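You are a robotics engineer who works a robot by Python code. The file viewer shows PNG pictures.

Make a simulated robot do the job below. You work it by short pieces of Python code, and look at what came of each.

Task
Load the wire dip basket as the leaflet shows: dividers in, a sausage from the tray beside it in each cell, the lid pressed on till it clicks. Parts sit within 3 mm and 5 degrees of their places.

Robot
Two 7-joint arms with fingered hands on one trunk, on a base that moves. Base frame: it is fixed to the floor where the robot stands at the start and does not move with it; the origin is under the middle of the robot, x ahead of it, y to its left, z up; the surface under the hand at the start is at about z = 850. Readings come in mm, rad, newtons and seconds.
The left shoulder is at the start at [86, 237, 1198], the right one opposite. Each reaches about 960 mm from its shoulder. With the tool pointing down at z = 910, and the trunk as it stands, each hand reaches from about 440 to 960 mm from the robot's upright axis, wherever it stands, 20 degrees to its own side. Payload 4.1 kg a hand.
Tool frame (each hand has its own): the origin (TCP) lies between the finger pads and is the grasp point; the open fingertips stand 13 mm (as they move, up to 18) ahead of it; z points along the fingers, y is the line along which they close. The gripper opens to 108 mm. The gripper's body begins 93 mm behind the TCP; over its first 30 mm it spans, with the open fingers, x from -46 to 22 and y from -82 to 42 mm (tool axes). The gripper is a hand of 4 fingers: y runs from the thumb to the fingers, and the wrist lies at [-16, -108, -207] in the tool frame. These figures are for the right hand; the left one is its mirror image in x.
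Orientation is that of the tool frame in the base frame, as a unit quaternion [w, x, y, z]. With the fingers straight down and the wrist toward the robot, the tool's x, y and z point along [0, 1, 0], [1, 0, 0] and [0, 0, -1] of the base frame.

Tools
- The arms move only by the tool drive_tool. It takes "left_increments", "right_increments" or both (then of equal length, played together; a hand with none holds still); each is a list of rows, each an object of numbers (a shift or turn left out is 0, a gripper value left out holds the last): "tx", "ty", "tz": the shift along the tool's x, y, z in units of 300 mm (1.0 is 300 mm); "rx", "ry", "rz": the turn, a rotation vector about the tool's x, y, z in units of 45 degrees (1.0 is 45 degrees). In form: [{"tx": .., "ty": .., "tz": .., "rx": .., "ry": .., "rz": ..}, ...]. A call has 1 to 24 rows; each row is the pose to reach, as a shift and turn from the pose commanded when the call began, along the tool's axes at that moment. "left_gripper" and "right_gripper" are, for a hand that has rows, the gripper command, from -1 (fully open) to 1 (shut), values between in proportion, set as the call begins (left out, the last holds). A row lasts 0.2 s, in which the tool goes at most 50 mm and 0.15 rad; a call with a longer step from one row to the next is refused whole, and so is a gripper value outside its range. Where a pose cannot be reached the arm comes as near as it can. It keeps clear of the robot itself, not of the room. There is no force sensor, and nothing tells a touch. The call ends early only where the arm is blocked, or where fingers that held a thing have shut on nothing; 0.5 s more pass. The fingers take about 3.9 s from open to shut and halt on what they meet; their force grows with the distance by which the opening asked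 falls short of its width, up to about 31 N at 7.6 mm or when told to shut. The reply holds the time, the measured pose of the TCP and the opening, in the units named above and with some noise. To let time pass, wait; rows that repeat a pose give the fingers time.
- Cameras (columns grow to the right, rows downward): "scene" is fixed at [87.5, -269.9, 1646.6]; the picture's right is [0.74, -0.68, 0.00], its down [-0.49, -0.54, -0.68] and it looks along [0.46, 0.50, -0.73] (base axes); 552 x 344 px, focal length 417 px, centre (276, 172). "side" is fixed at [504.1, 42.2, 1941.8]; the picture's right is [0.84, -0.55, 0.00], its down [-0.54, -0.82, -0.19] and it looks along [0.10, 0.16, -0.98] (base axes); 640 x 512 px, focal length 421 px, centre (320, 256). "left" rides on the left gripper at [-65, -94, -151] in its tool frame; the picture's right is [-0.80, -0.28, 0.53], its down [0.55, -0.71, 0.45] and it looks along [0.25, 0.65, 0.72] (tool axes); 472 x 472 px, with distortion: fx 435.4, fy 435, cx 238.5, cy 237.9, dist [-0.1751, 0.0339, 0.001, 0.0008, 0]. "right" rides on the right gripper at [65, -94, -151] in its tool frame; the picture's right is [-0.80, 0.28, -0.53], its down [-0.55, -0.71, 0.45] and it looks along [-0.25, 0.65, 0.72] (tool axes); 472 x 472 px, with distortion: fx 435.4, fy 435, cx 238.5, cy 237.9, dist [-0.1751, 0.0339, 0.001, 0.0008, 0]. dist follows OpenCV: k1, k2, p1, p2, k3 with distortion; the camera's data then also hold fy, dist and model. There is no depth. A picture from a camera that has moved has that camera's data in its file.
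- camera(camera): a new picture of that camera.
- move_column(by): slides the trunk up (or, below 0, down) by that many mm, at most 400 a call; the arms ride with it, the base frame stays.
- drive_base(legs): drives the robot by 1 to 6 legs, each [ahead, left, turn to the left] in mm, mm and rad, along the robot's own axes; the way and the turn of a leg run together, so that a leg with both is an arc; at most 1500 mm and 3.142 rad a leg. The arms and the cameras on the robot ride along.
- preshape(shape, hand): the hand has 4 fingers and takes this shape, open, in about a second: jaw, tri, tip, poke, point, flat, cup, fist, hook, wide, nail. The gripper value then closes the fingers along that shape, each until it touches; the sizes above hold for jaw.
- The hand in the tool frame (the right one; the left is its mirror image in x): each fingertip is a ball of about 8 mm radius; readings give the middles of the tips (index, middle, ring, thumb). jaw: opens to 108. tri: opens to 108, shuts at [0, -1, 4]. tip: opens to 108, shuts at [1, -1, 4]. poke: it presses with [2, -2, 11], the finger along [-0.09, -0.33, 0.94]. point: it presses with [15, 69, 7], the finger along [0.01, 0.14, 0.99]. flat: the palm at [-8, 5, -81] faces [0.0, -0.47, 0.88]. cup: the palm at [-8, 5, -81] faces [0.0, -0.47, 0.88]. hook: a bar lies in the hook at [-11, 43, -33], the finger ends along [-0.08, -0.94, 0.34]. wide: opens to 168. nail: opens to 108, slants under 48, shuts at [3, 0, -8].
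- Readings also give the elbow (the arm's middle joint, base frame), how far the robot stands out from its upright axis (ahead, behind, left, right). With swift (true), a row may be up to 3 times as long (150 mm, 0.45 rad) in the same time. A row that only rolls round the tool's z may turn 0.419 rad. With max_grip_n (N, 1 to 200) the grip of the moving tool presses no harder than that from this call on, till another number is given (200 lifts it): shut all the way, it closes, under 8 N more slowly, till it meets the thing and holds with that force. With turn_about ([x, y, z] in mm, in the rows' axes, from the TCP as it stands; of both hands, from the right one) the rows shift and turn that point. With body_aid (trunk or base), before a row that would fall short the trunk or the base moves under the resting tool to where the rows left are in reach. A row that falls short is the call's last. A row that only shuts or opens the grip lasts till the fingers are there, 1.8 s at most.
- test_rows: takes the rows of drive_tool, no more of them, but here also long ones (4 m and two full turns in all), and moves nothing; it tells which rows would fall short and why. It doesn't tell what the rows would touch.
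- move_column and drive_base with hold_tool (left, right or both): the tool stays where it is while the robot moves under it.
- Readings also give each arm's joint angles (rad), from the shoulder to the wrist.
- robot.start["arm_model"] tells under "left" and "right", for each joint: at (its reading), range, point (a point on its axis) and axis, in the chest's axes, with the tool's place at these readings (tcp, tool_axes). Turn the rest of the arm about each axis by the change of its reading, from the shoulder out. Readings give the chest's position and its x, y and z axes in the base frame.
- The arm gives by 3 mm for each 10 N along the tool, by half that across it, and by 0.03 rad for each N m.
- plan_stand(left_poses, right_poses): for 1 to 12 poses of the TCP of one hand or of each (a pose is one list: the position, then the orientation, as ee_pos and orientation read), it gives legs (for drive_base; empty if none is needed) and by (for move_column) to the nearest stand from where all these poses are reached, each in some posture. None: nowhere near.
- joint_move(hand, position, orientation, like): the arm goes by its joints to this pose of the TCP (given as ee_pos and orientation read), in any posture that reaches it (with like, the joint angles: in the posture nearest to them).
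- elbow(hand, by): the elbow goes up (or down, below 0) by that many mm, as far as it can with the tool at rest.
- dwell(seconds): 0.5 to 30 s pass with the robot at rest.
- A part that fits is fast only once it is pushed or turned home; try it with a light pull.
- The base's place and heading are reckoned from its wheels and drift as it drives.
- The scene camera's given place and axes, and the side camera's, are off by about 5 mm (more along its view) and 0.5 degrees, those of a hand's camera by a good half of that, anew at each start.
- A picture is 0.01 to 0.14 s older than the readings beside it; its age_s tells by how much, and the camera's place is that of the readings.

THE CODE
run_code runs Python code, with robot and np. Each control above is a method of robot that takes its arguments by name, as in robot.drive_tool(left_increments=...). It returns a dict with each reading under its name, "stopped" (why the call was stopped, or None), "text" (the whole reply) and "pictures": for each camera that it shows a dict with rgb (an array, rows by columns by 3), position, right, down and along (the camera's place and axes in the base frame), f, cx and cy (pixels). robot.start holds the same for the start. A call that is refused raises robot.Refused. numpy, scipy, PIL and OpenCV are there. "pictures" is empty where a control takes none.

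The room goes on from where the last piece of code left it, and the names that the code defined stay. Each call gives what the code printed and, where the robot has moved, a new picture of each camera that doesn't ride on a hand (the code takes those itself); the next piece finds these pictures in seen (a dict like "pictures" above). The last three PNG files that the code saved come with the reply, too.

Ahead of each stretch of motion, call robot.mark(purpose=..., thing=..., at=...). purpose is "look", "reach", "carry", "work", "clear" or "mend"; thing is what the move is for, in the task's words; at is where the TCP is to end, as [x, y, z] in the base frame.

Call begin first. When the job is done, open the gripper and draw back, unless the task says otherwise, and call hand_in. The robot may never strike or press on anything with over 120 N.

Request:
begin()

```text
The code runs in /workdir/runs/start0.
time: 0.0
left_ee_pos: [556.5, 379.8, 1187.2]
left_orientation: [-0.001, 0.707, 0.707, -0.001]
left_grip_width: 107.6
left_shape: jaw
left_fingertips: [[-8.8, 61.6, 3.6], [10.1, 61.8, 3.6], [28.2, 61.7, -0.3], [7.4, -61.2, 2.1]]
left_joint angles: [0.815, 1.382, -0.166, 2.213, 1.361, -1.702, 0.885]
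left_elbow: [243.1, 588.8, 1198.6]
right_ee_pos: [558.0, -56.8, 1104.2]
right_orientation: [0.0, 0.707, 0.707, -0.002]
right_grip_width: 107.8
right_shape: jaw
right_fingertips: [[8.8, 61.9, 3.9], [-11.0, 62.3, 4.2], [-27.4, 61.9, -0.2], [-7.9, -61.1, 1.3]]
right_joint angles: [1.552, 0.862, -1.012, 1.957, -1.972, 1.674, -1.789]
right_elbow: [430.2, -403.6, 1276.6]
trunk travel left (down, up): [-698.0, 242.0]
robot x, y, heading: [-0.7, 0.5, -0.001]
stands out: [641.0, 289.0, 670.0, 472.0]
chest position: [3.9, 1.4, 1191.1]
chest axes: [[1.0, 0.0, -0.0039], [0.0, 1.0, -0.0012], [0.0039, 0.0012, 1.0]]
at 0 s; pictures: scene, side
```

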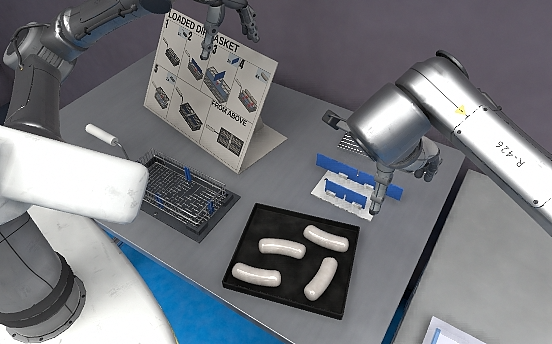

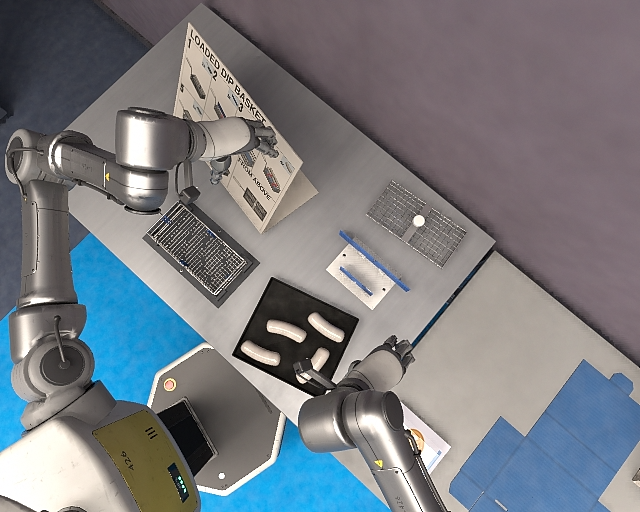

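```python
from PIL import Image
import cv2, json
print(robot.start.keys())
print(robot.start['arm_model'])
P={}
for c in ['scene','side','left','right']:
    r=robot.camera(camera=c)
    P[c]=r['pictures'][c]
    print(c,{k:v for k,v in P[c].items() if k!='rgb'})
def save(img,name,box=None,s=3):
    if isinstance(img,dict): img=img['rgb']
    if box: img=img[box[1]:box[3],box[0]:box[2]]
    im=cv2.resize(np.ascontiguousarray(img),None,fx=s,fy=s,interpolation=cv2.INTER_CUBIC)
    Image.fromarray(im).save(name)
save(P['left'],'l.png',s=2);save(P['right'],'r.png',s=2);save(P['scene'],'s.png',(130,0,300,180),6)
```

```text
dict_keys(['stopped', 'text', 'time', 'left_ee_pos', 'left_orientation', 'left_grip_width', 'left_shape', 'left_fingertips', 'left_joint angles', 'left_elbow', 'right_ee_pos', 'right_orientation', 'right_grip_width', 'right_shape', 'right_fingertips', 'right_joint angles', 'right_elbow', 'trunk travel left (down, up)', 'robot x, y, heading', 'stands out', 'chest position', 'chest axes', 'pictures', 'arm_model'])
{'left': {'at': [0.81559, 1.3823, -0.16528, 2.21325, 1.36066, -1.70152, 0.88523], 'range': [[-1.15192, 2.96706], [-0.40143, 2.56563], [-2.56563, 2.56563], [0.03491, 2.51327], [-2.86234, 2.86234], [-2.00713, 2.00713], [-3.00197, 3.00197]], 'point': [[65.4, 164.2, 0.8], [81.2, 235.8, 7.4], [120.4, 343.6, 2.4], [236.7, 587.1, 8.6], [304.4, 524.8, 69.4], [438.6, 393.5, 208.6], [472.0, 393.6, 164.9]], 'axis': [[0.0012, -0.955, -0.2966], [0.6827, -0.216, 0.698], [-0.3419, -0.9387, 0.044], [0.5246, -0.2295, -0.8199], [-0.4194, 0.7684, -0.4834], [-0.6152, -0.6322, -0.471], [-0.6072, -0.0012, 0.7946]], 'slides': [False, False, False, False, False, False, False], 'tcp': [548.2, 377.6, 2.3], 'tool_axes': [[0.0003, 1.0, 0.0017], [1.0, -0.0003, 0.0067], [0.0067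, 0.0017, -1.0]]}, 'right': {'at': [1.5516, 0.86149, -1.01229, 1.95564, -1.97187, 1.67307, -1.78949], 'range': [[-1.15192, 2.96706], [-0.40143, 2.56563], [-2.56563, 2.56563], [0.03491, 2.51327], [-2.86234, 2.86234], [-2.00713, 2.00713], [-3.00197, 3.00197]], 'point': [[65.4, -167.1, 0.4], [87.0, -234.4, 20.7], [184.2, -293.4, 37.4], [425.4, -404.6, 85.2], [467.1, -307.1, 115.4], [441.1, -75.0, 124.6], [474.5, -74.9, 80.9]], 'axis': [[-0.0011, -0.9557, 0.2944], [-0.0154, -0.2943, -0.9556], [0.8458, -0.5136, 0.1446], [-0.2696, -0.1775, 0.9465], [0.1092, 0.9709, 0.2132], [-0.7756, 0.2174, -0.5926], [0.6073, 0.001, -0.7945]], 'slides': [False, False, False, False, False, False, False], 'tcp': [550.7, -58.5, -81.6], 'tool_axes': [[-0.0002, 1.0, 0.0011], [1.0, 0.0002, 0.0069], [0.0069, 0.0011, -1.0]]}}
scene {'position': array([  87.5, -269.9, 1646.6]), 'right': array([ 0.7378, -0.675 ,  0.    ]), 'down': array([-0.4928, -0.5386, -0.6834]), 'along': array([ 0.4613,  0.5042, -0.73  ]), 'f': 417.0, 'cx': 276.0, 'cy': 172.0, 'age_s': 0.099}
side {'position': array([ 504.1,   42.2, 1941.8]), 'right': array([ 0.8358, -0.549 ,  0.    ]), 'down': array([-0.5394, -0.8212, -0.1864]), 'along': array([ 0.1023,  0.1558, -0.9825]), 'f': 420.7, 'cx': 320.0, 'cy': 256.0, 'age_s': 0.099}
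left {'position': array([ 465.3,  315.5, 1337.6]), 'right': array([-0.2831, -0.7995, -0.5296]), 'down': array([-0.7071,  0.5471, -0.4479]), 'along': array([ 0.6479,  0.2477, -0.7203]), 'f': 435.4, 'cx': 238.5, 'cy': 237.9, 'fy': 435.0, 'dist': array([-0.1751,  0.0339,  0.001 ,  0.0008,  0.    ]), 'model': 'radial', 'age_s': 0.083}
right {'position': array([ 465.6,   11.4, 1256. ]), 'right': array([ 0.2838, -0.7969,  0.5334]), 'down': array([-0.7065, -0.5498, -0.4455]), 'along': array([ 0.6483, -0.2504, -0.719 ]), 'f': 435.4, 'cx': 238.5, 'cy': 237.9, 'fy': 435.0, 'dist': array([-0.1751,  0.0339,  0.001 ,  0.0008,  0.    ]), 'model': 'radial', 'age_s': 0.091}
at 0 s; pictures: l.png, r.png, s.png
```

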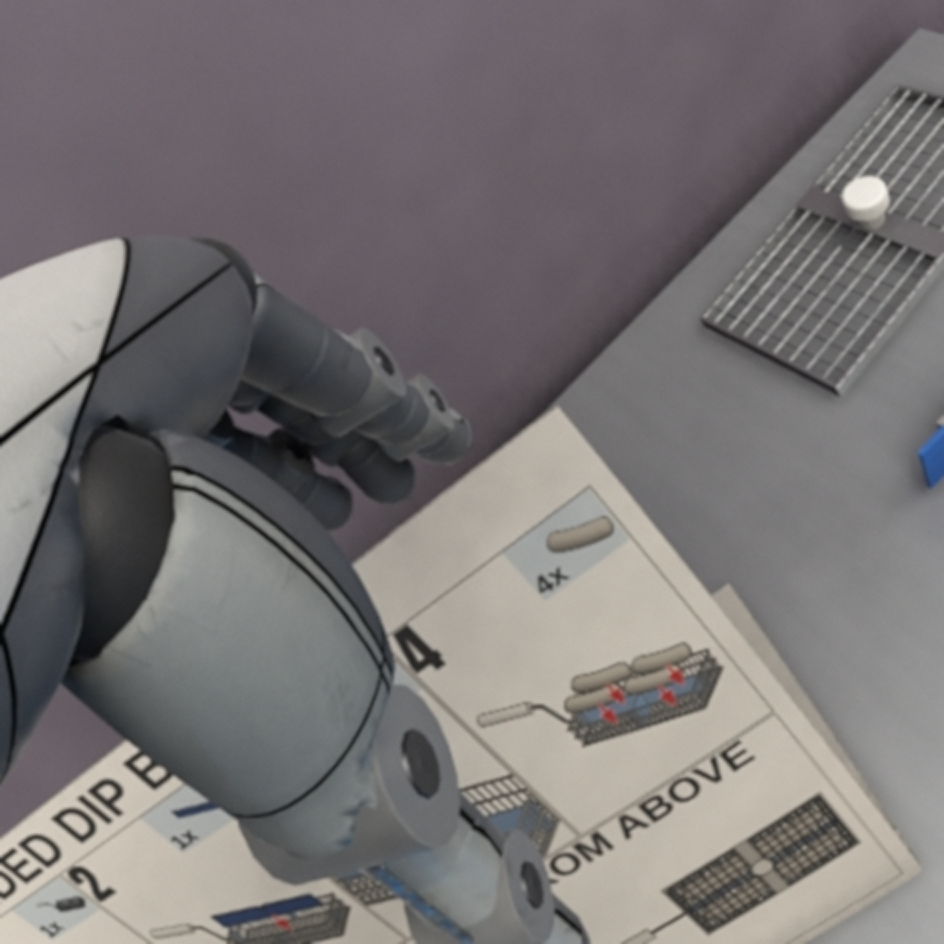

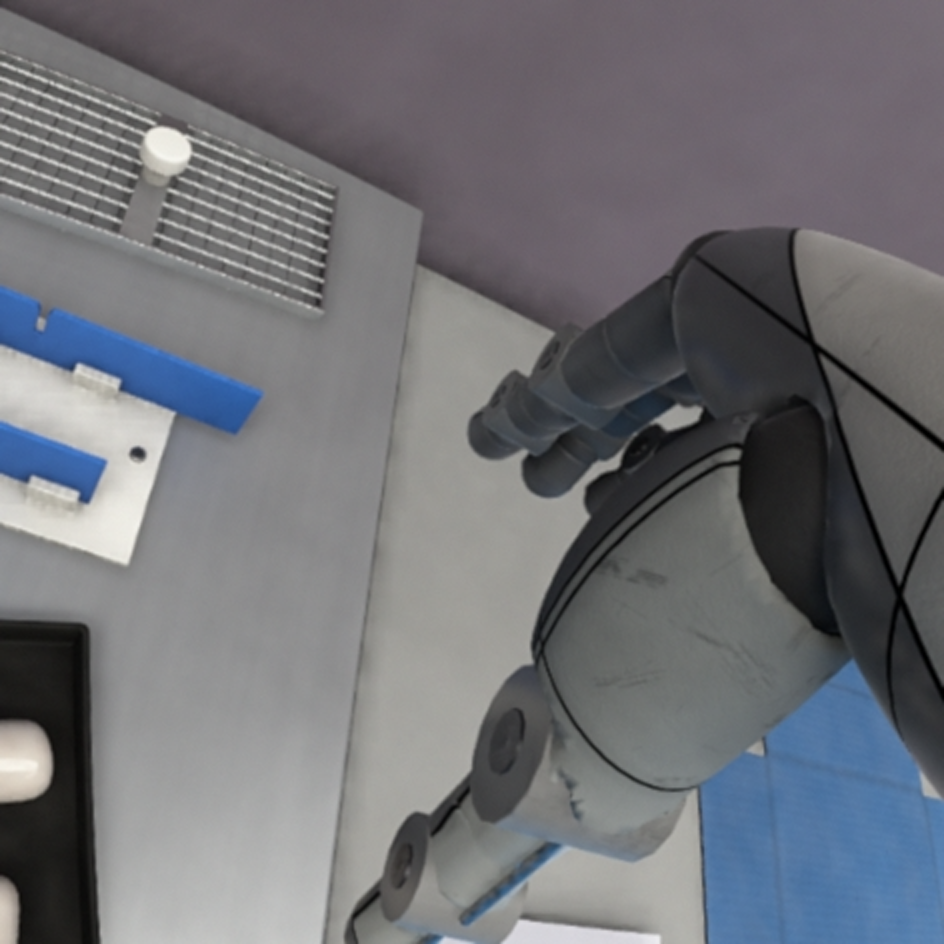

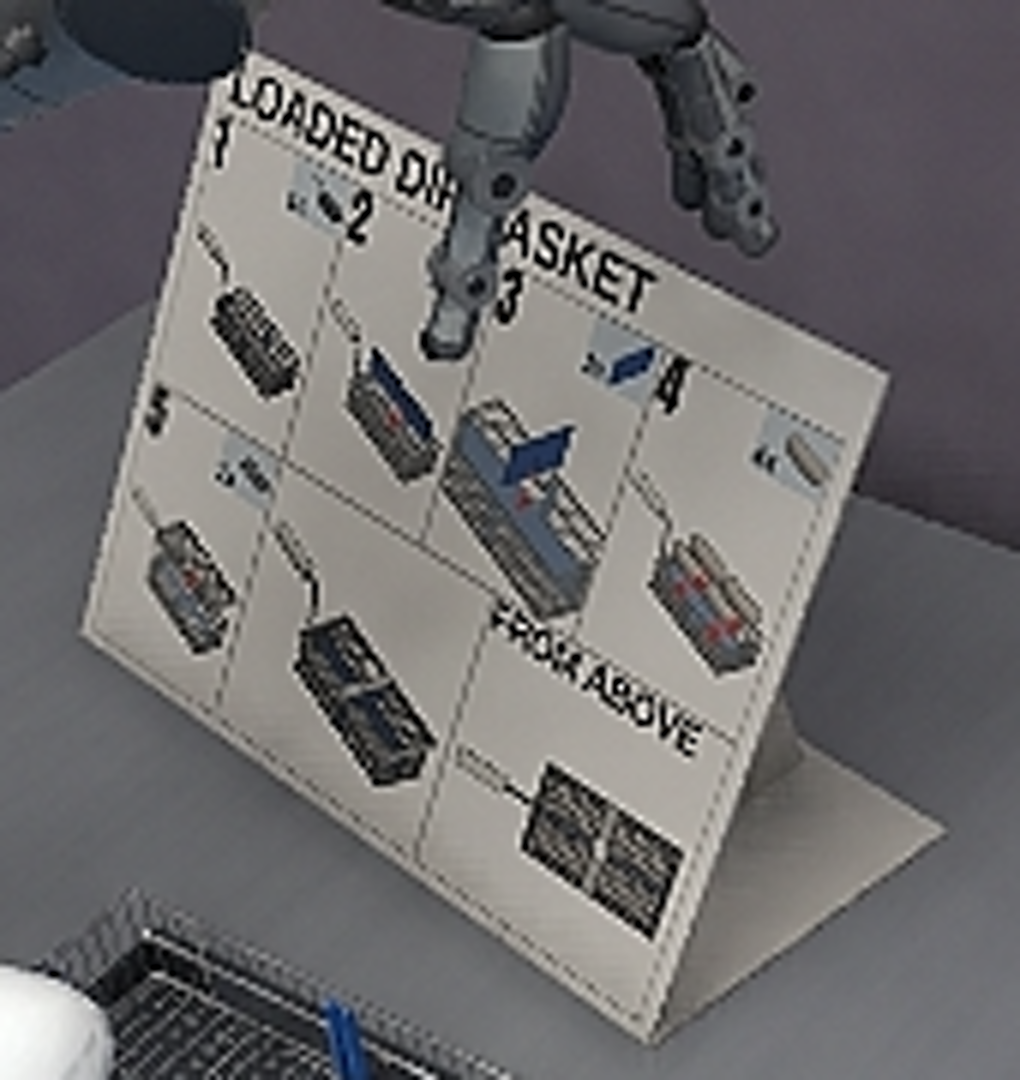

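```python
def avg(c,n=8):
    ps=[robot.camera(camera=c)['pictures'][c] for i in range(n)]
    p=dict(ps[-1]); p['rgb']=np.mean([q['rgb'].astype(float) for q in ps],0).round().astype(np.uint8)
    for k in ['position','right','down','along']: p[k]=np.mean([q[k] for q in ps],0)
    return p
P0={c:avg(c) for c in ['scene','side','left','right']}
save(P0['scene'],'a.png',(75,110,255,250),6);save(P0['side'],'b.png',(130,185,270,315),8);save(P0['side'],'c.png',(310,170,480,320),6)
```

```text
at 0 s; pictures: a.png, b.png, c.png
```

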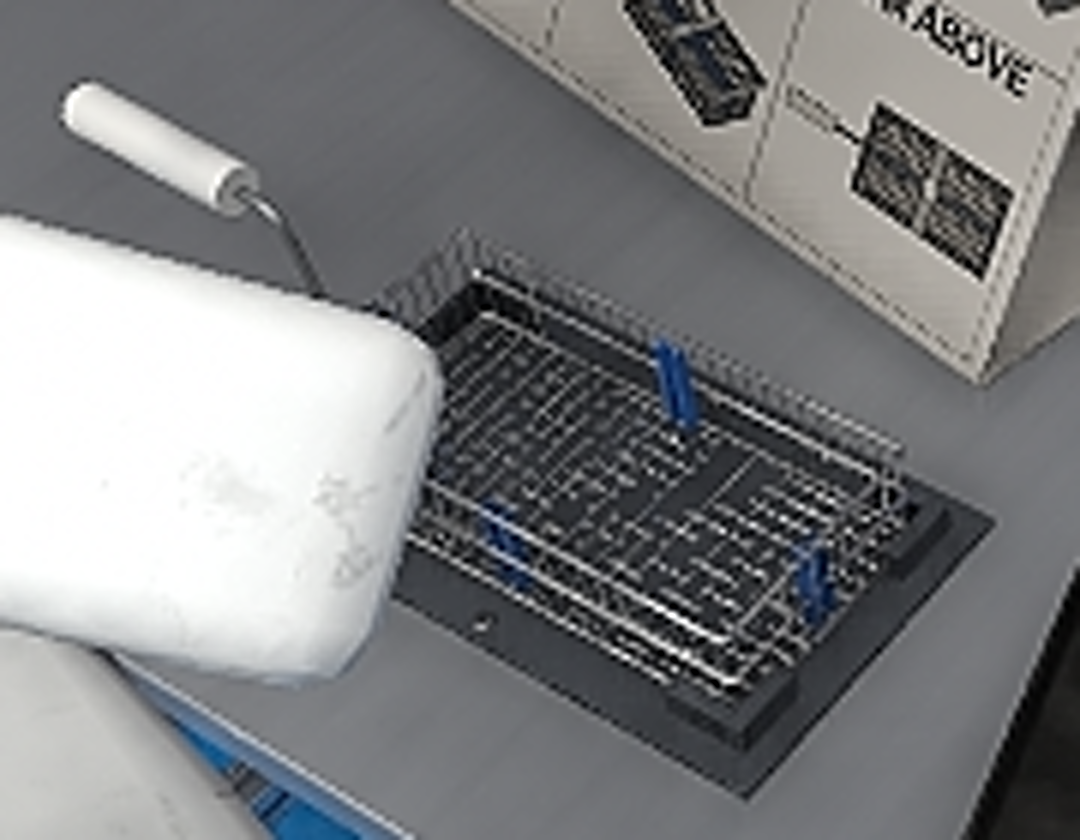

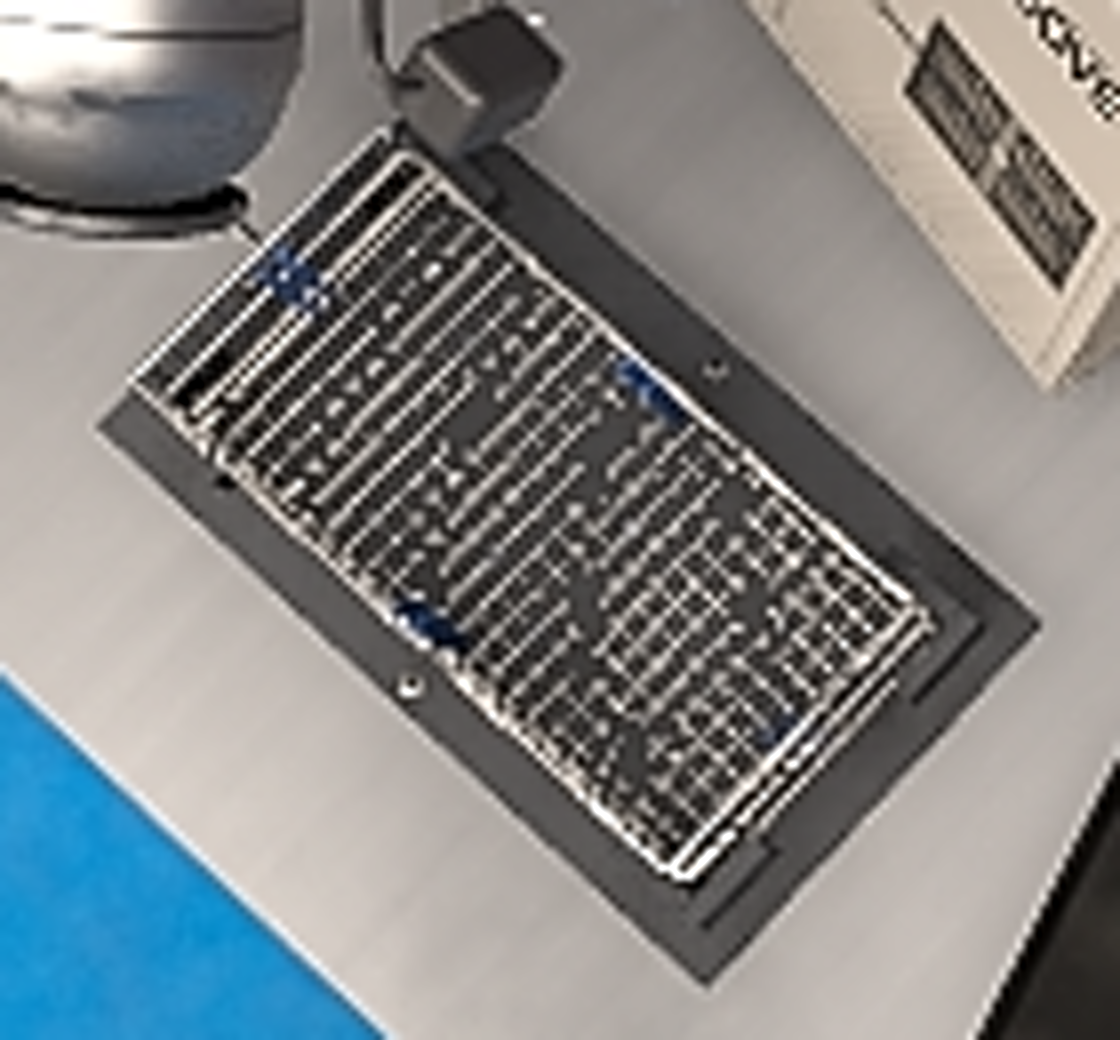

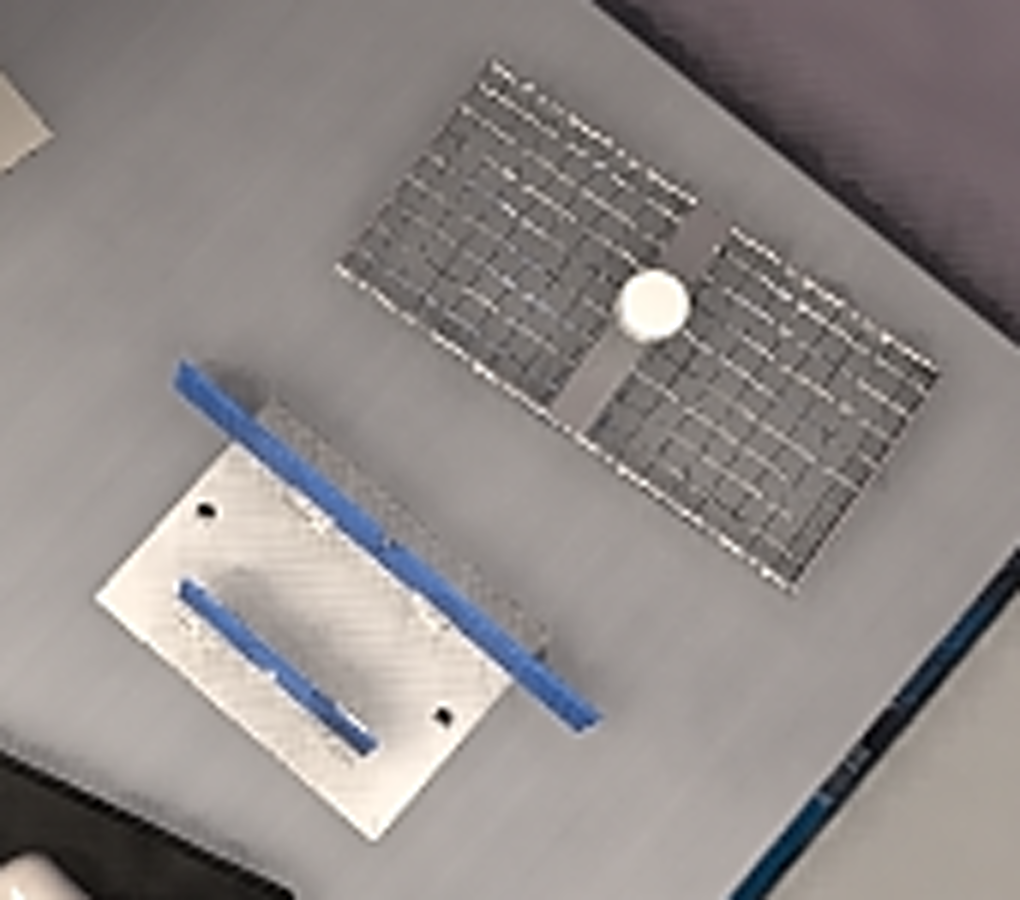

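```python
save(P0['scene'],'a.png',(300,120,420,235),9);save(P0['right'],'b.png',(0,0,220,300),4);save(P0['side'],'c.png',(220,265,370,405),7)
```

```text
at 0 s; pictures: a.png, b.png, c.png
```

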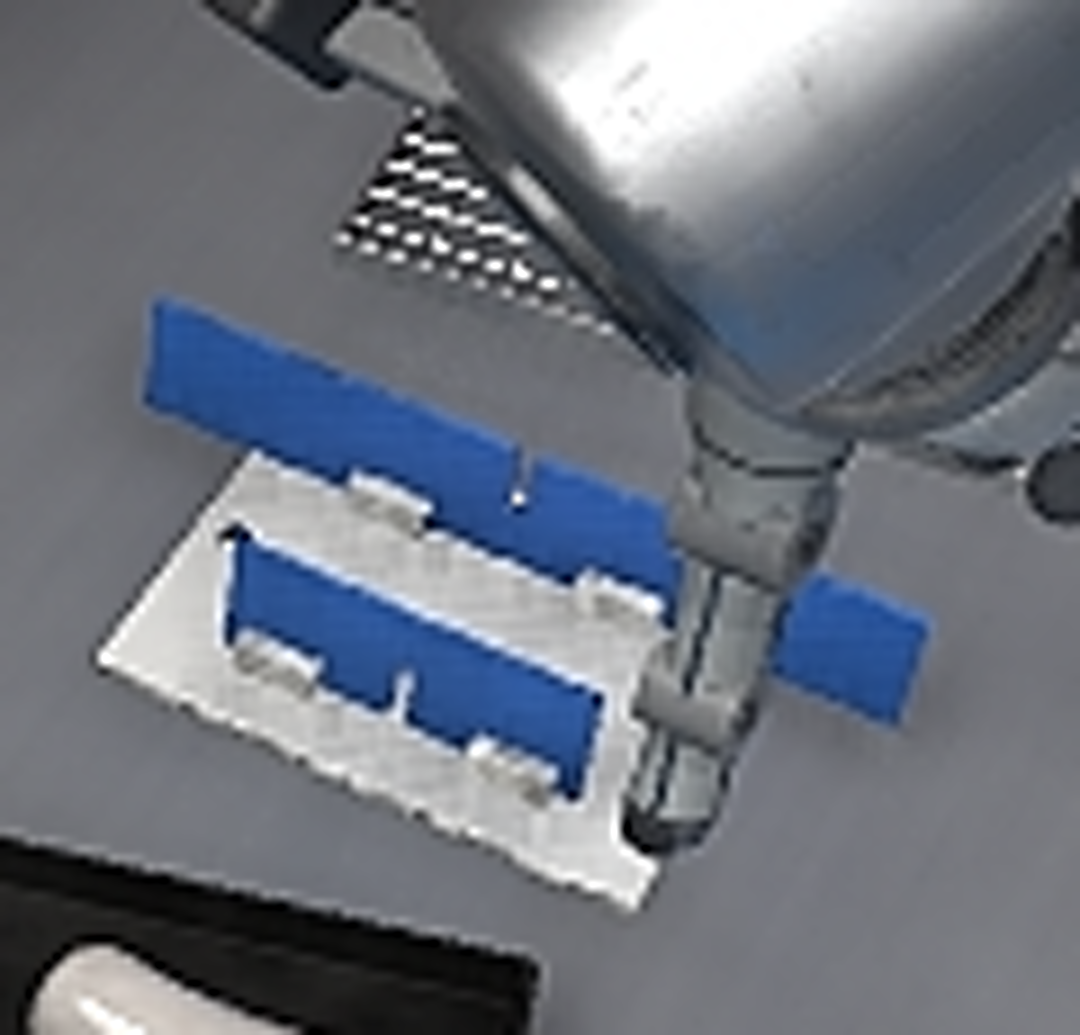

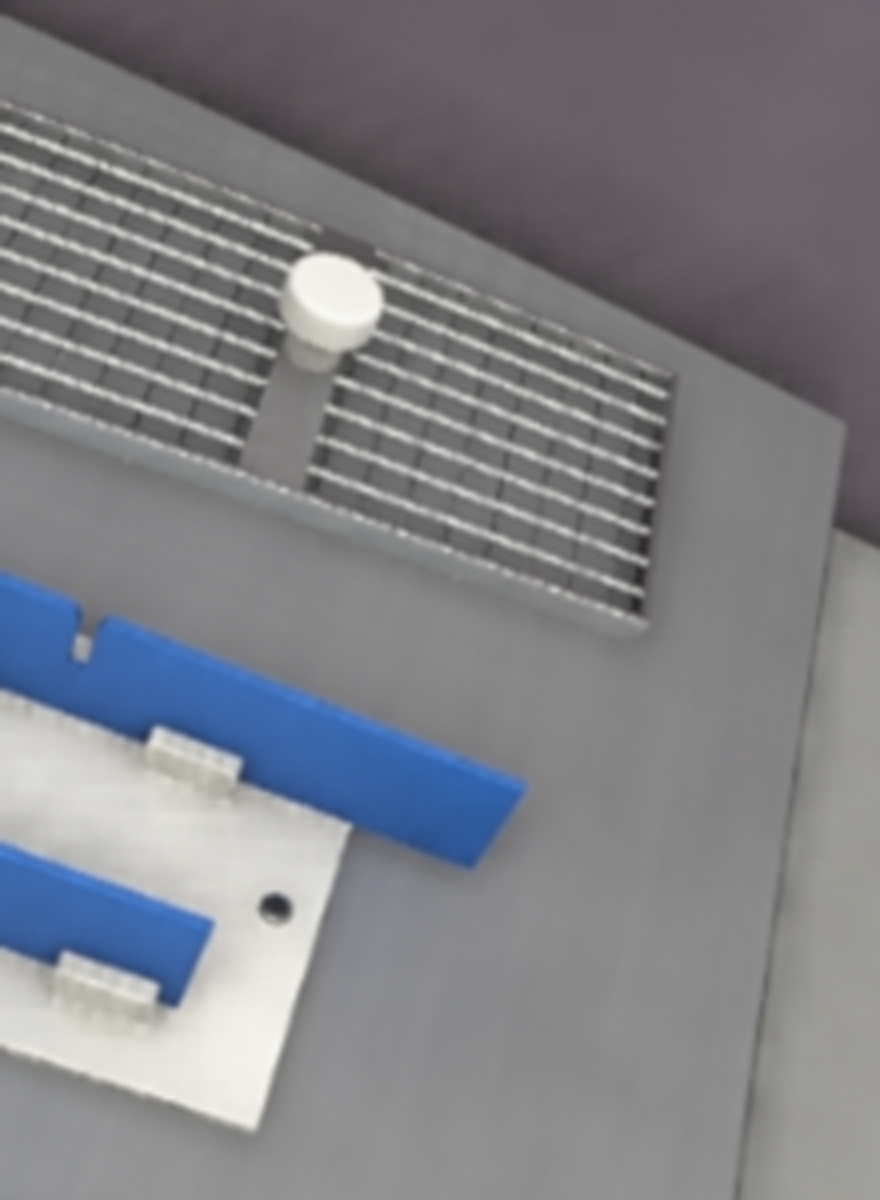

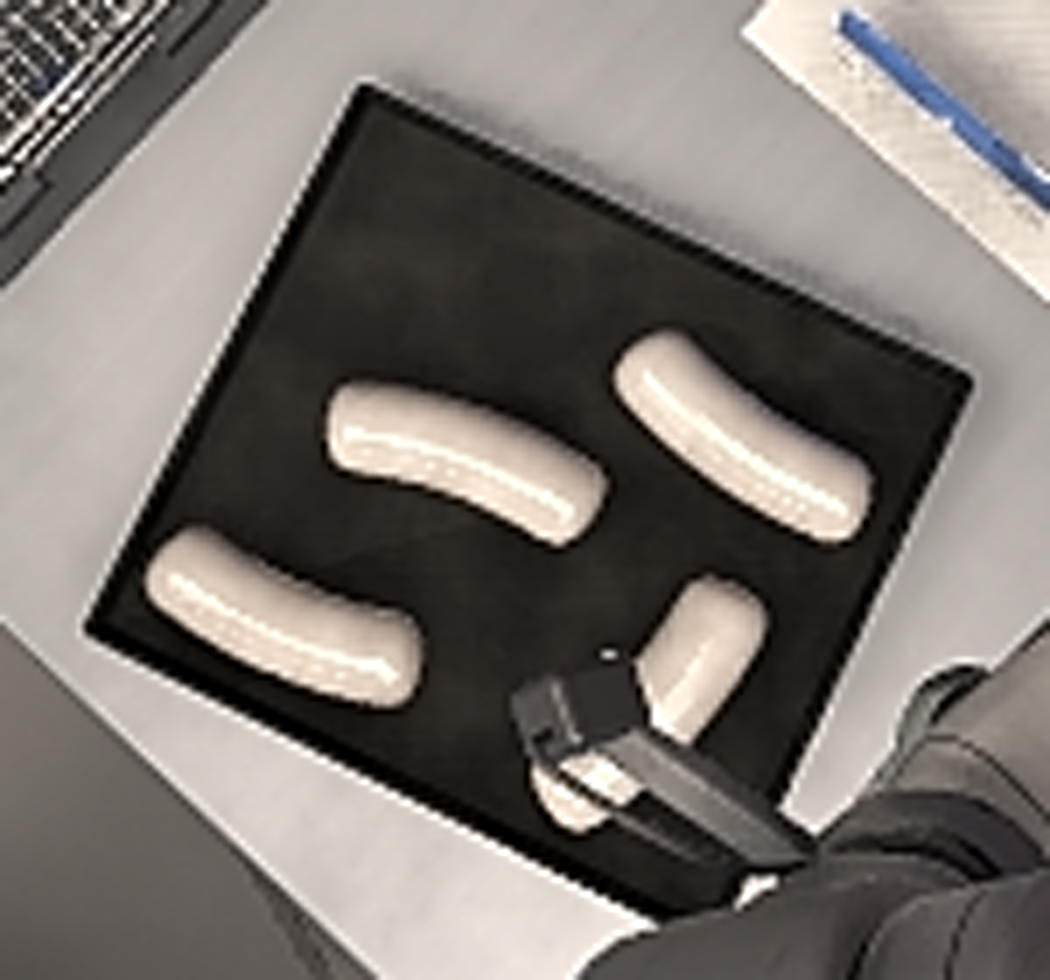

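```python
from scipy.spatial.transform import Rotation as Ro
from scipy.optimize import least_squares
np.set_printoptions(precision=2,suppress=True,linewidth=160)
def Rc(p):
    R=np.array([p['right'],p['down'],p['along']]).T
    u,s,vt=np.linalg.svd(R); return u@vt
# continuous pixel coordinates (corner of the picture = 0)
def ray(p,uv):
    x=(uv[0]-p['cx'])/p['f']; y=(uv[1]-p['cy'])/p.get('fy',p['f'])
    if 'dist' in p:
        x,y=cv2.undistortPointsIter(np.array([[[x,y]]],float),np.eye(3),np.array(p['dist']),None,None,(3,50,1e-9))[0,0]
    d=Rc(p)@np.array([x,y,1.]); return np.array(p['position']),d/np.linalg.norm(d)
def proj(p,X):
    X=np.array(X,float); c=(X-p['position'])@Rc(p)
    x=c[...,0]/c[...,2]; y=c[...,1]/c[...,2]
    if 'dist' in p:
        k1,k2,p1,p2,k3=p['dist']; r2=x*x+y*y; k=1+k1*r2+k2*r2*r2
        x,y=x*k+2*p1*x*y+p2*(r2+2*x*x), y*k+p1*(r2+2*y*y)+2*p2*x*y
    return np.stack([p['cx']+p['f']*x,p['cy']+p.get('fy',p['f'])*y],-1)
def onz(p,uv,z):
    o,d=ray(p,uv); return o+d*(z-o[2])/d[2]
def tri(*obs):
    A=np.zeros((3,3));b=np.zeros(3)
    for p,uv in obs:
        o,d=ray(p,uv); M=np.eye(3)-np.outer(d,d); A+=M;b+=M@o
    X=np.linalg.solve(A,b)
    return X,np.array([np.linalg.norm(proj(p,X)-uv) for p,uv in obs])
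def px(U,V,x0,y0,s): return np.array([x0+U/s,y0+V/s])
sc,sd,L0,R0=P0['scene'],P0['side'],P0['left'],P0['right']
A=lambda U,V:(sc,px(U,V,300,120,9)); C=lambda U,V:(sd,px(U,V,310,170,6)); B=lambda U,V:(R0,px(U,V,0,0,4))
A2=lambda U,V:(sc,px(U,V,75,110,6)); C2=lambda U,V:(sd,px(U,V,130,185,8)); LL=lambda U,V:(L0,px(U,V,0,0,2))
for n,o in dict(standNL=[A(97,661),C(95,599)],standNR=[A(638,911),C(374,842),B(256,1131)],longTL=[A(157,297),C(182,360)],longTR=[A(932,622),C(602,719),B(527,785)],
 longBL=[A(144,405),C(173,384),LL(930,488)],longBR=[A(897,728),C(580,733),B(471,869)],shortTL=[A(236,535),C(185,579)],shortTR=[A(604,695),C(378,744),B(214,920)],
 knob=[C(656,305),B(333,287),LL(866,192)],lidNR=[C(795,592),B(648,624)],lidFR=[C(940,372),B(677,374)],lidNL=[A(335,238),C(336,268),LL(705,318)],
 plateNR=[A2(748,800),C2(708,990)],plateFR=[A2(997,520),C2(1043,626)],screwN=[A2(483,624),C2(408,685)],rimNR=[A2(728,640),C2(680,878)],rimFR=[A2(903,447),C2(925,612)],rimFL=[A2(465,230),C2(392,127)],
 gF=[A2(668,345),C2(635,375)],gN=[A2(492,508),C2(412,610)],gR=[A2(808,548),C2(780,730)]).items():
    print(n,*tri(*o))
```

```text
standNL [612.68 176.13 837.19] [0.73 0.7 ]
standNR [656.63  19.58 837.74] [1.34 1.35 2.03]
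longTL [697.57 237.76 880.07] [0.61 0.62]
longTR [758.96  10.6  884.62] [1.37 1.12 2.9 ]
longBL [693.44 232.37 847.88] [1.74 2.11 4.92]
longBR [758.03  10.02 840.35] [1.29 1.02 2.56]
shortTL [644.81 157.26 881.43] [0.55 0.53]
shortTR [674.67  53.85 883.16] [1.16 1.08 2.76]
knob [876.31 144.04 892.8 ] [0.77 3.1  2.26]
lidNR [865.49   9.99 858.  ] [0.25 0.5 ]
lidFR [977.46  53.43 858.39] [0.5  0.93]
lidNL [799.43 250.64 882.74] [14.21 10.43 51.32]
plateNR [320.13 246.39 831.05] [0.25 0.23]
plateFR [476.45 287.33 836.27] [0.52 0.5 ]
screwN [288.96 387.43 833.51] [0.38 0.35]
rimNR [339.65 271.   890.86] [0.29 0.27]
rimFR [447.15 301.21 892.71] [0.62 0.59]
rimFL [385.35 535.24 887.98] [0.48 0.49]
gF [410.59 418.44 887.85] [0.19 0.19]
gN [310.63 393.26 883.77] [0.3  0.29]
gR [390.29 294.32 882.9 ] [0.56 0.52]
at 0 s; pictures: none, as the robot has not moved
```

```python
save(sd,'a.png',(160,0,340,250),4)
S=lambda U,V:(sc,px(U,V,130,0,6))
print('leaf TR',tri(S(888,377),LL(558,407),(sd,(302.5,162.5))))
print('leaf BR',tri(S(652,1045),LL(920,872),C2(1048,392)))
print('leaf backR',tri(S(947,830),LL(728,585),C(52,133)))
print('leaf TL',tri(S(228,42),(sd,(189,22))))
print('leaf BL',onz(*S(80,635),838))
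for uv in [(75,222),(330,455),(203,4),(495,242)]: print('table',onz(sd,uv,838))
def Rdown(yaw):
    a=np.radians(yaw); y=np.array([np.cos(a),np.sin(a),0]); z=np.array([0,0,-1.]); return np.array([np.cross(y,z),y,z]).T
def q_of(R):
    q=Ro.from_matrix(R).as_quat(); return [float(q[3]),float(q[0]),float(q[1]),float(q[2])]
def R_of(q): return Ro.from_quat([q[1],q[2],q[3],q[0]]).as_matrix()
def pose(p,yaw): return [float(v) for v in p]+q_of(Rdown(yaw))
for n,(p,y) in dict(long=([728,124,880],15),bask=([362,404,880],15),baskhi=([362,404,960],15),short=([362,404,880],-75),short2=([362,404,880],105),lid=([876,144,890],20),s1=([400,100,860],30),s4=([480,0,860],-60),s4b=([480,0,860],120)).items():
    for h in ['left','right']:
        r=robot.plan_stand(**{h+'_poses':[pose(p,y)]}); print(n,h,r['text'][:200].replace('\n',' | '))
```

```text
leaf TR (array([ 669.63,  357.52, 1111.45]), array([1.67, 5.74, 1.52]))
leaf BR (array([519.87, 349.2 , 841.14]), array([0.7 , 3.59, 1.82]))
leaf backR (array([713.96, 362.95, 841.88]), array([1.15, 3.79, 1.6 ]))
leaf TL (array([ 640.63,  792.15, 1099.93]), array([0.25, 0.32]))
leaf BL [483.97 776.56 838.  ]
table [115.2  660.48 838.  ]
table [ 367.02 -211.1   838.  ]
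table [ 748.68 1056.68  838.  ]
table [1033.17   -8.96  838.  ]
long left legs: [] | by: 0.0
long right legs: [[75.0, 0.0, 0.0]] | by: 0.0
bask left legs: [] | by: 0.0
bask right legs: [[0.0, 0.0, 0.262]] | by: 0.0
baskhi left legs: [] | by: 0.0
baskhi right legs: [[0.0, 0.0, 0.262]] | by: 0.0
short left legs: [] | by: 0.0
short right legs: [[75.0, 150.0, 0.0], [0.0, 0.0, 0.262]] | by: 0.0
short2 left legs: [] | by: 0.0
short2 right legs: [[0.0, 75.0, 0.0]] | by: 0.0
lid left legs: [[150.0, 75.0, 0.0]] | by: 0.0
lid right legs: [[150.0, 150.0, 0.0]] | by: 0.0
s1 left legs: [] | by: 0.0
s1 right legs: [] | by: 0.0
s4 left legs: [] | by: 0.0
s4 right legs: [] | by: 0.0
s4b left legs: [] | by: 0.0
s4b right legs: [] | by: 0.0
at 0 s; pictures: scene, side, a.png
```

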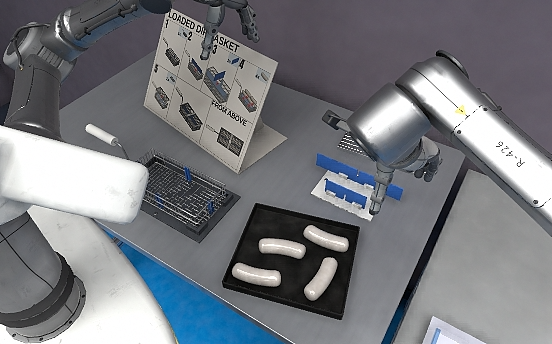

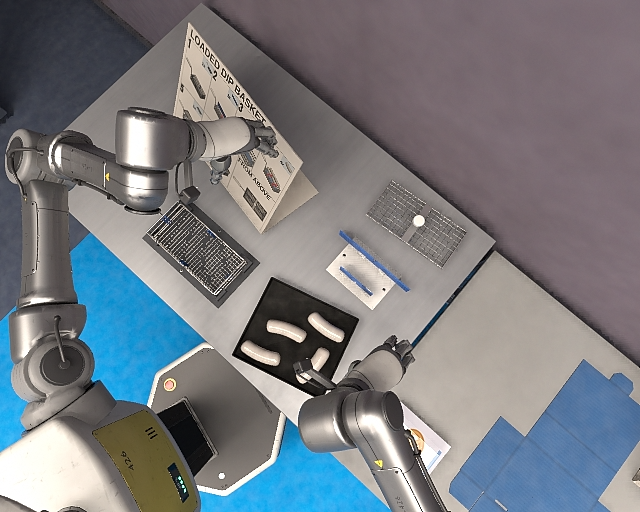

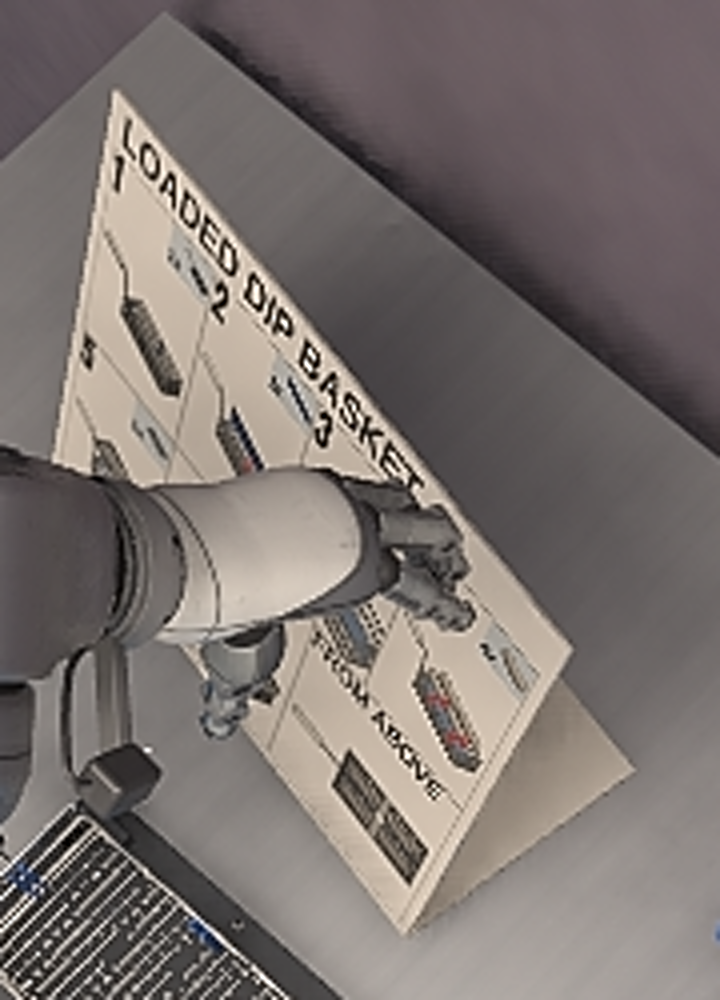

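```python
AM=robot.start['arm_model']
st=robot.start
def fk(h,q,chest=None,cax=None):
    m=AM[h]; R=np.eye(3); t=np.zeros(3); pts=[]
    for i in range(7):
        p=np.array(m['point'][i]); a=np.array(m['axis'][i]); a=a/np.linalg.norm(a)
        pts.append(R@p+t)
        Ri=Ro.from_rotvec(a*(q[i]-m['at'][i])).as_matrix()
        t=R@(p-Ri@p)+t; R=R@Ri
    tcp=R@np.array(m['tcp'])+t; Rt=R@np.array(m['tool_axes']).T
    c=np.array(st['chest position'] if chest is None else chest); Cx=np.array(st['chest axes'] if cax is None else cax).T
    return Cx@tcp+c,Cx@Rt,np.array(pts)@Cx.T+c
print(fk('left',st['left_joint angles']))
def ik(h,p,R,q0,chest=None):
    lo,hi=np.array(AM[h]['range']).T; q0=np.clip(q0,lo+1e-3,hi-1e-3)
    def f(q):
        t,Rt,_=fk(h,q,chest); return np.r_[t-p,300*Ro.from_matrix(Rt@R.T).as_rotvec(),1.0*(q-q0)]
    s=least_squares(f,q0,bounds=(lo,hi)); return s.x,np.linalg.norm(s.fun[:6])
def row(p0,R0,p,R):
    d=R0.T@(np.array(p)-p0)/300; r=Ro.from_matrix(R0.T@R).as_rotvec()/(np.pi/4)
    return dict(zip(['tx','ty','tz','rx','ry','rz'],[float(v) for v in np.r_[d,r]]))
CMD={h:(np.array(st[h+'_ee_pos']),Rdown(0)) for h in ['left','right']}
def test(h,ps):
    r=robot.test_rows(**{h+'_increments':[row(*CMD[h],p,R) for p,R in ps]}); print(r['text'])
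test('left',[([600,150,1100],Rdown(10)),([728,124,950],Rdown(15)),([728,124,870],Rdown(15)),([728,124,960],Rdown(15)),([450,150,960],Rdown(15)),([362,404,960],Rdown(15)),([362,404,875],Rdown(15))])
test('left',[([600,150,1100],Rdown(10)),([876,144,950],Rdown(0)),([876,144,885],Rdown(0))])
q=np.array(st['left_joint angles'])
for p,y in [([600,150,1100],10),([728,124,870],15),([876,144,885],0),([450,150,960],15),([362,404,960],15),([362,404,875],15),([362,404,875],-75)]:
    q,e=ik('left',np.array(p),Rdown(y),q); print(p,y,q,round(e,1),fk('left',q)[2][[3,5]].round().tolist())
```

```text
(array([ 552.04,  379.08, 1190.12]), array([[ 0.,  1.,  0.],
       [ 1., -0.,  0.],
       [ 0.,  0., -1.]]), array([[  69.3 ,  165.6 , 1191.45],
       [  85.12,  237.21, 1197.89],
       [ 124.3 ,  345.  , 1192.56],
       [ 240.65,  588.5 , 1197.87],
       [ 308.68,  526.29, 1258.4 ],
       [ 443.64,  395.19, 1397.04],
       [ 476.79,  395.24, 1353.15]]))
left hand would fall short: row 5, 6, 7 (row 5: joint 4, 6 at its end (1 is at the shoulder); short by 57.0 mm and 0.0 rad; another posture of the arm reaches the last pose; with body_aid the robot looks for a place from which the rows are in reach)
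left fingertips at the last pose, as now bent (base frame): [[423.0, 411.0, 873.0], [419.0, 429.0, 873.0], [414.0, 447.0, 877.0], [301.0, 395.0, 875.0]]
every row is in reach
left fingertips at the last pose, as now bent (base frame): [[936.0, 134.0, 883.0], [937.0, 153.0, 883.0], [937.0, 171.0, 887.0], [814.0, 151.0, 885.0]]
[600, 150, 1100] 10 [ 1.13  0.8  -0.72  2.23  0.91 -2.01  1.45] 0.0 [[412.0, 432.0, 1133.0], [491.0, 147.0, 1307.0]]
[728, 124, 870] 15 [ 0.98  0.6  -1.06  1.65  0.5  -1.5   1.41] 0.0 [[407.0, 376.0, 1039.0], [619.0, 112.0, 1077.0]]
[876, 144, 885] 0 [ 1.21  0.44 -1.06  0.93  0.79 -1.02  0.81] 0.0 [[453.0, 295.0, 1096.0], [768.0, 160.0, 1092.0]]
[450, 150, 960] 15 [ 0.95  0.83 -1.1   2.51  0.69 -2.01  1.85] 48.2 [[375.0, 455.0, 1070.0], [395.0, 125.0, 1158.0]]
[362, 404, 960] 15 [ 0.03  0.62  0.35  2.51  0.69 -2.01  0.53] 76.1 [[109.0, 471.0, 888.0], [322.0, 448.0, 1154.0]]
[362, 404, 875] 15 [ 1.24 -0.27  1.78  2.51 -0.54 -1.89 -1.52] 0.2 [[409.0, 98.0, 1040.0], [253.0, 392.0, 1082.0]]
[362, 404, 875] -75 [ 1.49  0.09  2.09  1.9  -1.33 -2.01 -3.  ] 28.5 [[469.0, 197.0, 1149.0], [376.0, 508.0, 1081.0]]
at 0 s; pictures: scene, side
```

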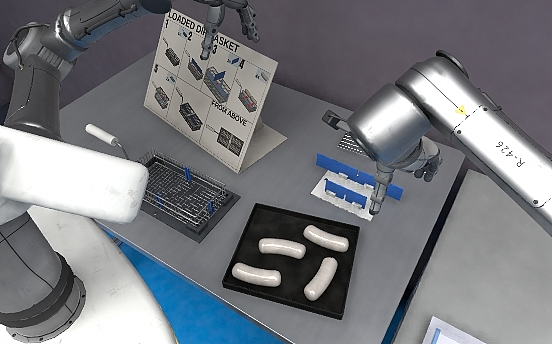

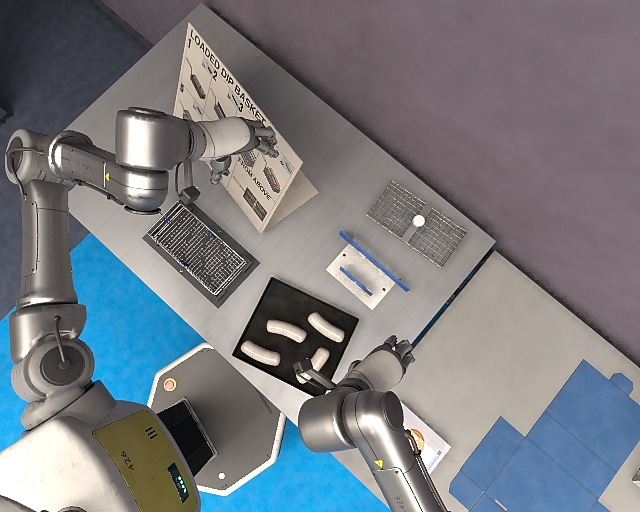

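```python
def ik2(h,p,R,q0,chest=None,w=3):
    lo,hi=np.array(AM[h]['range']).T; q0=np.clip(q0,lo+1e-3,hi-1e-3); mid=(lo+hi)/2; hw=(hi-lo)/2
    def f(q):
        t,Rt,_=fk(h,q,chest); return np.r_[t-p,300*Ro.from_matrix(Rt@R.T).as_rotvec(),1.0*(q-q0),w*((q-mid)/hw)**3]
    s=least_squares(f,q0,bounds=(lo,hi)); return s.x,np.linalg.norm(s.fun[:6]),np.min(np.minimum(s.x-lo,hi-s.x))
for up in [120,200]:
    ch=np.array(st['chest position'])+[0,0,up]; q=np.array(st['left_joint angles']); print('up',up)
    for p,y in [([556,380,1187],0),([600,150,1100],10),([735,95,870],15),([450,150,960],15),([370,375,960],15),([370,375,875],15),([362,404,940],-30),([362,404,940],-75),([362,404,875],-75),([360,90,950],34),([360,90,860],34),([320,340,950],15),([440,-20,860],-68),([876,144,885],0)]:
        q,e,m=ik2('left',np.array(p),Rdown(y),q,ch); print(p,y,q,round(e,1),round(m,2),fk('left',q,ch)[2][3].round().tolist())
```

```text
up 120
[556, 380, 1187] 0 [ 0.62  1.54 -0.45  2.31  1.15 -1.28  1.  ] 0.0 0.2 [185.0, 608.0, 1329.0]
[600, 150, 1100] 10 [ 1.26  1.   -1.31  2.26  0.8  -1.56  1.73] 0.0 0.25 [390.0, 474.0, 1308.0]
[735, 95, 870] 15 [ 1.03  0.51 -1.39  1.4   0.48 -1.21  1.63] 0.0 0.79 [417.0, 341.0, 1152.0]
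[450, 150, 960] 15 [ 0.83  0.87 -1.48  2.5   0.27 -1.84  1.97] 0.1 0.02 [337.0, 477.0, 1155.0]
[370, 375, 960] 15 [ 1.39  1.64 -2.57  2.51 -0.27 -1.03  2.28] 7.0 0.0 [189.0, 599.0, 1395.0]
[370, 375, 875] 15 [ 0.52  1.52 -1.7   2.37 -0.25 -1.09  2.1 ] 0.0 0.14 [158.0, 613.0, 1281.0]
[362, 404, 940] -30 [ 0.26  1.84 -1.27  2.2  -0.64 -0.13  1.91] 0.0 0.31 [95.0, 615.0, 1388.0]
[362, 404, 940] -75 [ 0.27  1.74 -1.09  1.95 -0.68  0.57  1.38] 0.0 0.56 [110.0, 619.0, 1354.0]
[362, 404, 875] -75 [ 0.23  1.59 -1.1   1.83 -0.75  0.54  1.35] 0.0 0.68 [118.0, 620.0, 1297.0]
[360, 90, 950] 34 [-0.23 -0.24 -0.83  2.25 -0.99 -1.84  0.8 ] 0.1 0.16 [14.0, 123.0, 949.0]
[360, 90, 860] 34 [-0.29 -0.09 -0.83  2.09 -0.87 -1.66  1.06] 0.0 0.31 [-15.0, 180.0, 941.0]
[320, 340, 950] 15 [-0.   -0.4   0.41  2.51 -0.25 -1.75 -0.4 ] 51.1 0.0 [97.0, 101.0, 954.0]
[440, -20, 860] -68 [ 0.22  0.24 -0.77  2.09  0.49 -1.41 -0.18] 0.0 0.42 [181.0, 304.0, 949.0]
[876, 144, 885] 0 [ 1.14  0.22 -1.05  0.51  0.76 -0.75  0.68] 0.1 0.48 [440.0, 224.0, 1168.0]
up 200
[556, 380, 1187] 0 [ 0.45  1.43 -0.47  2.31  0.93 -1.23  1.01] 0.0 0.2 [180.0, 607.0, 1352.0]
[600, 150, 1100] 10 [ 1.01  0.9  -1.25  2.19  0.57 -1.57  1.66] 0.0 0.33 [376.0, 468.0, 1297.0]
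[735, 95, 870] 15 [ 0.89  0.38 -1.32  1.16  0.34 -1.09  1.56] 0.0 0.78 [389.0, 306.0, 1173.0]
[450, 150, 960] 15 [ 0.04  0.3  -0.76  2.21 -0.32 -1.7   1.  ] 0.0 0.31 [110.0, 332.0, 1021.0]
[370, 375, 960] 15 [-0.34  1.06 -0.52  2.4  -0.01 -1.19  1.28] 0.0 0.11 [-8.0, 564.0, 1200.0]
[370, 375, 875] 15 [-0.29  1.01 -0.69  2.16 -0.17 -1.02  1.39] 0.0 0.35 [-1.0, 551.0, 1178.0]
[362, 404, 940] -30 [-0.08  1.58 -0.97  2.12 -0.24 -0.22  1.34] 0.0 0.39 [74.0, 623.0, 1370.0]
[362, 404, 940] -75 [ 0.25  1.56 -1.15  1.81 -0.73  0.53  1.32] 0.0 0.7 [123.0, 619.0, 1368.0]
[362, 404, 875] -75 [ 0.21  1.41 -1.14  1.66 -0.76  0.53  1.26] 0.0 0.85 [127.0, 611.0, 1310.0]
[360, 90, 950] 34 [-0.28 -0.1  -0.83  2.11 -0.88 -1.68  1.04] 0.1 0.3 [-12.0, 176.0, 1021.0]
[360, 90, 860] 34 [-0.28  0.03 -0.84  1.91 -0.8  -1.53  1.29] 0.0 0.43 [-15.0, 223.0, 1016.0]
[320, 340, 950] 15 [-0.39  1.07 -0.69  2.46 -0.22 -1.23  1.4 ] 0.1 0.05 [-28.0, 560.0, 1203.0]
[440, -20, 860] -68 [ 0.51  0.54 -1.27  1.92  0.48 -0.89  0.25] 0.0 0.59 [272.0, 394.0, 1100.0]
[876, 144, 885] 0 [ 1.21  0.15 -2.06  0.37  1.54 -0.38  0.89] 20.3 0.33 [435.0, 198.0, 1241.0]
at 0 s; pictures: none, as the robot has not moved
```

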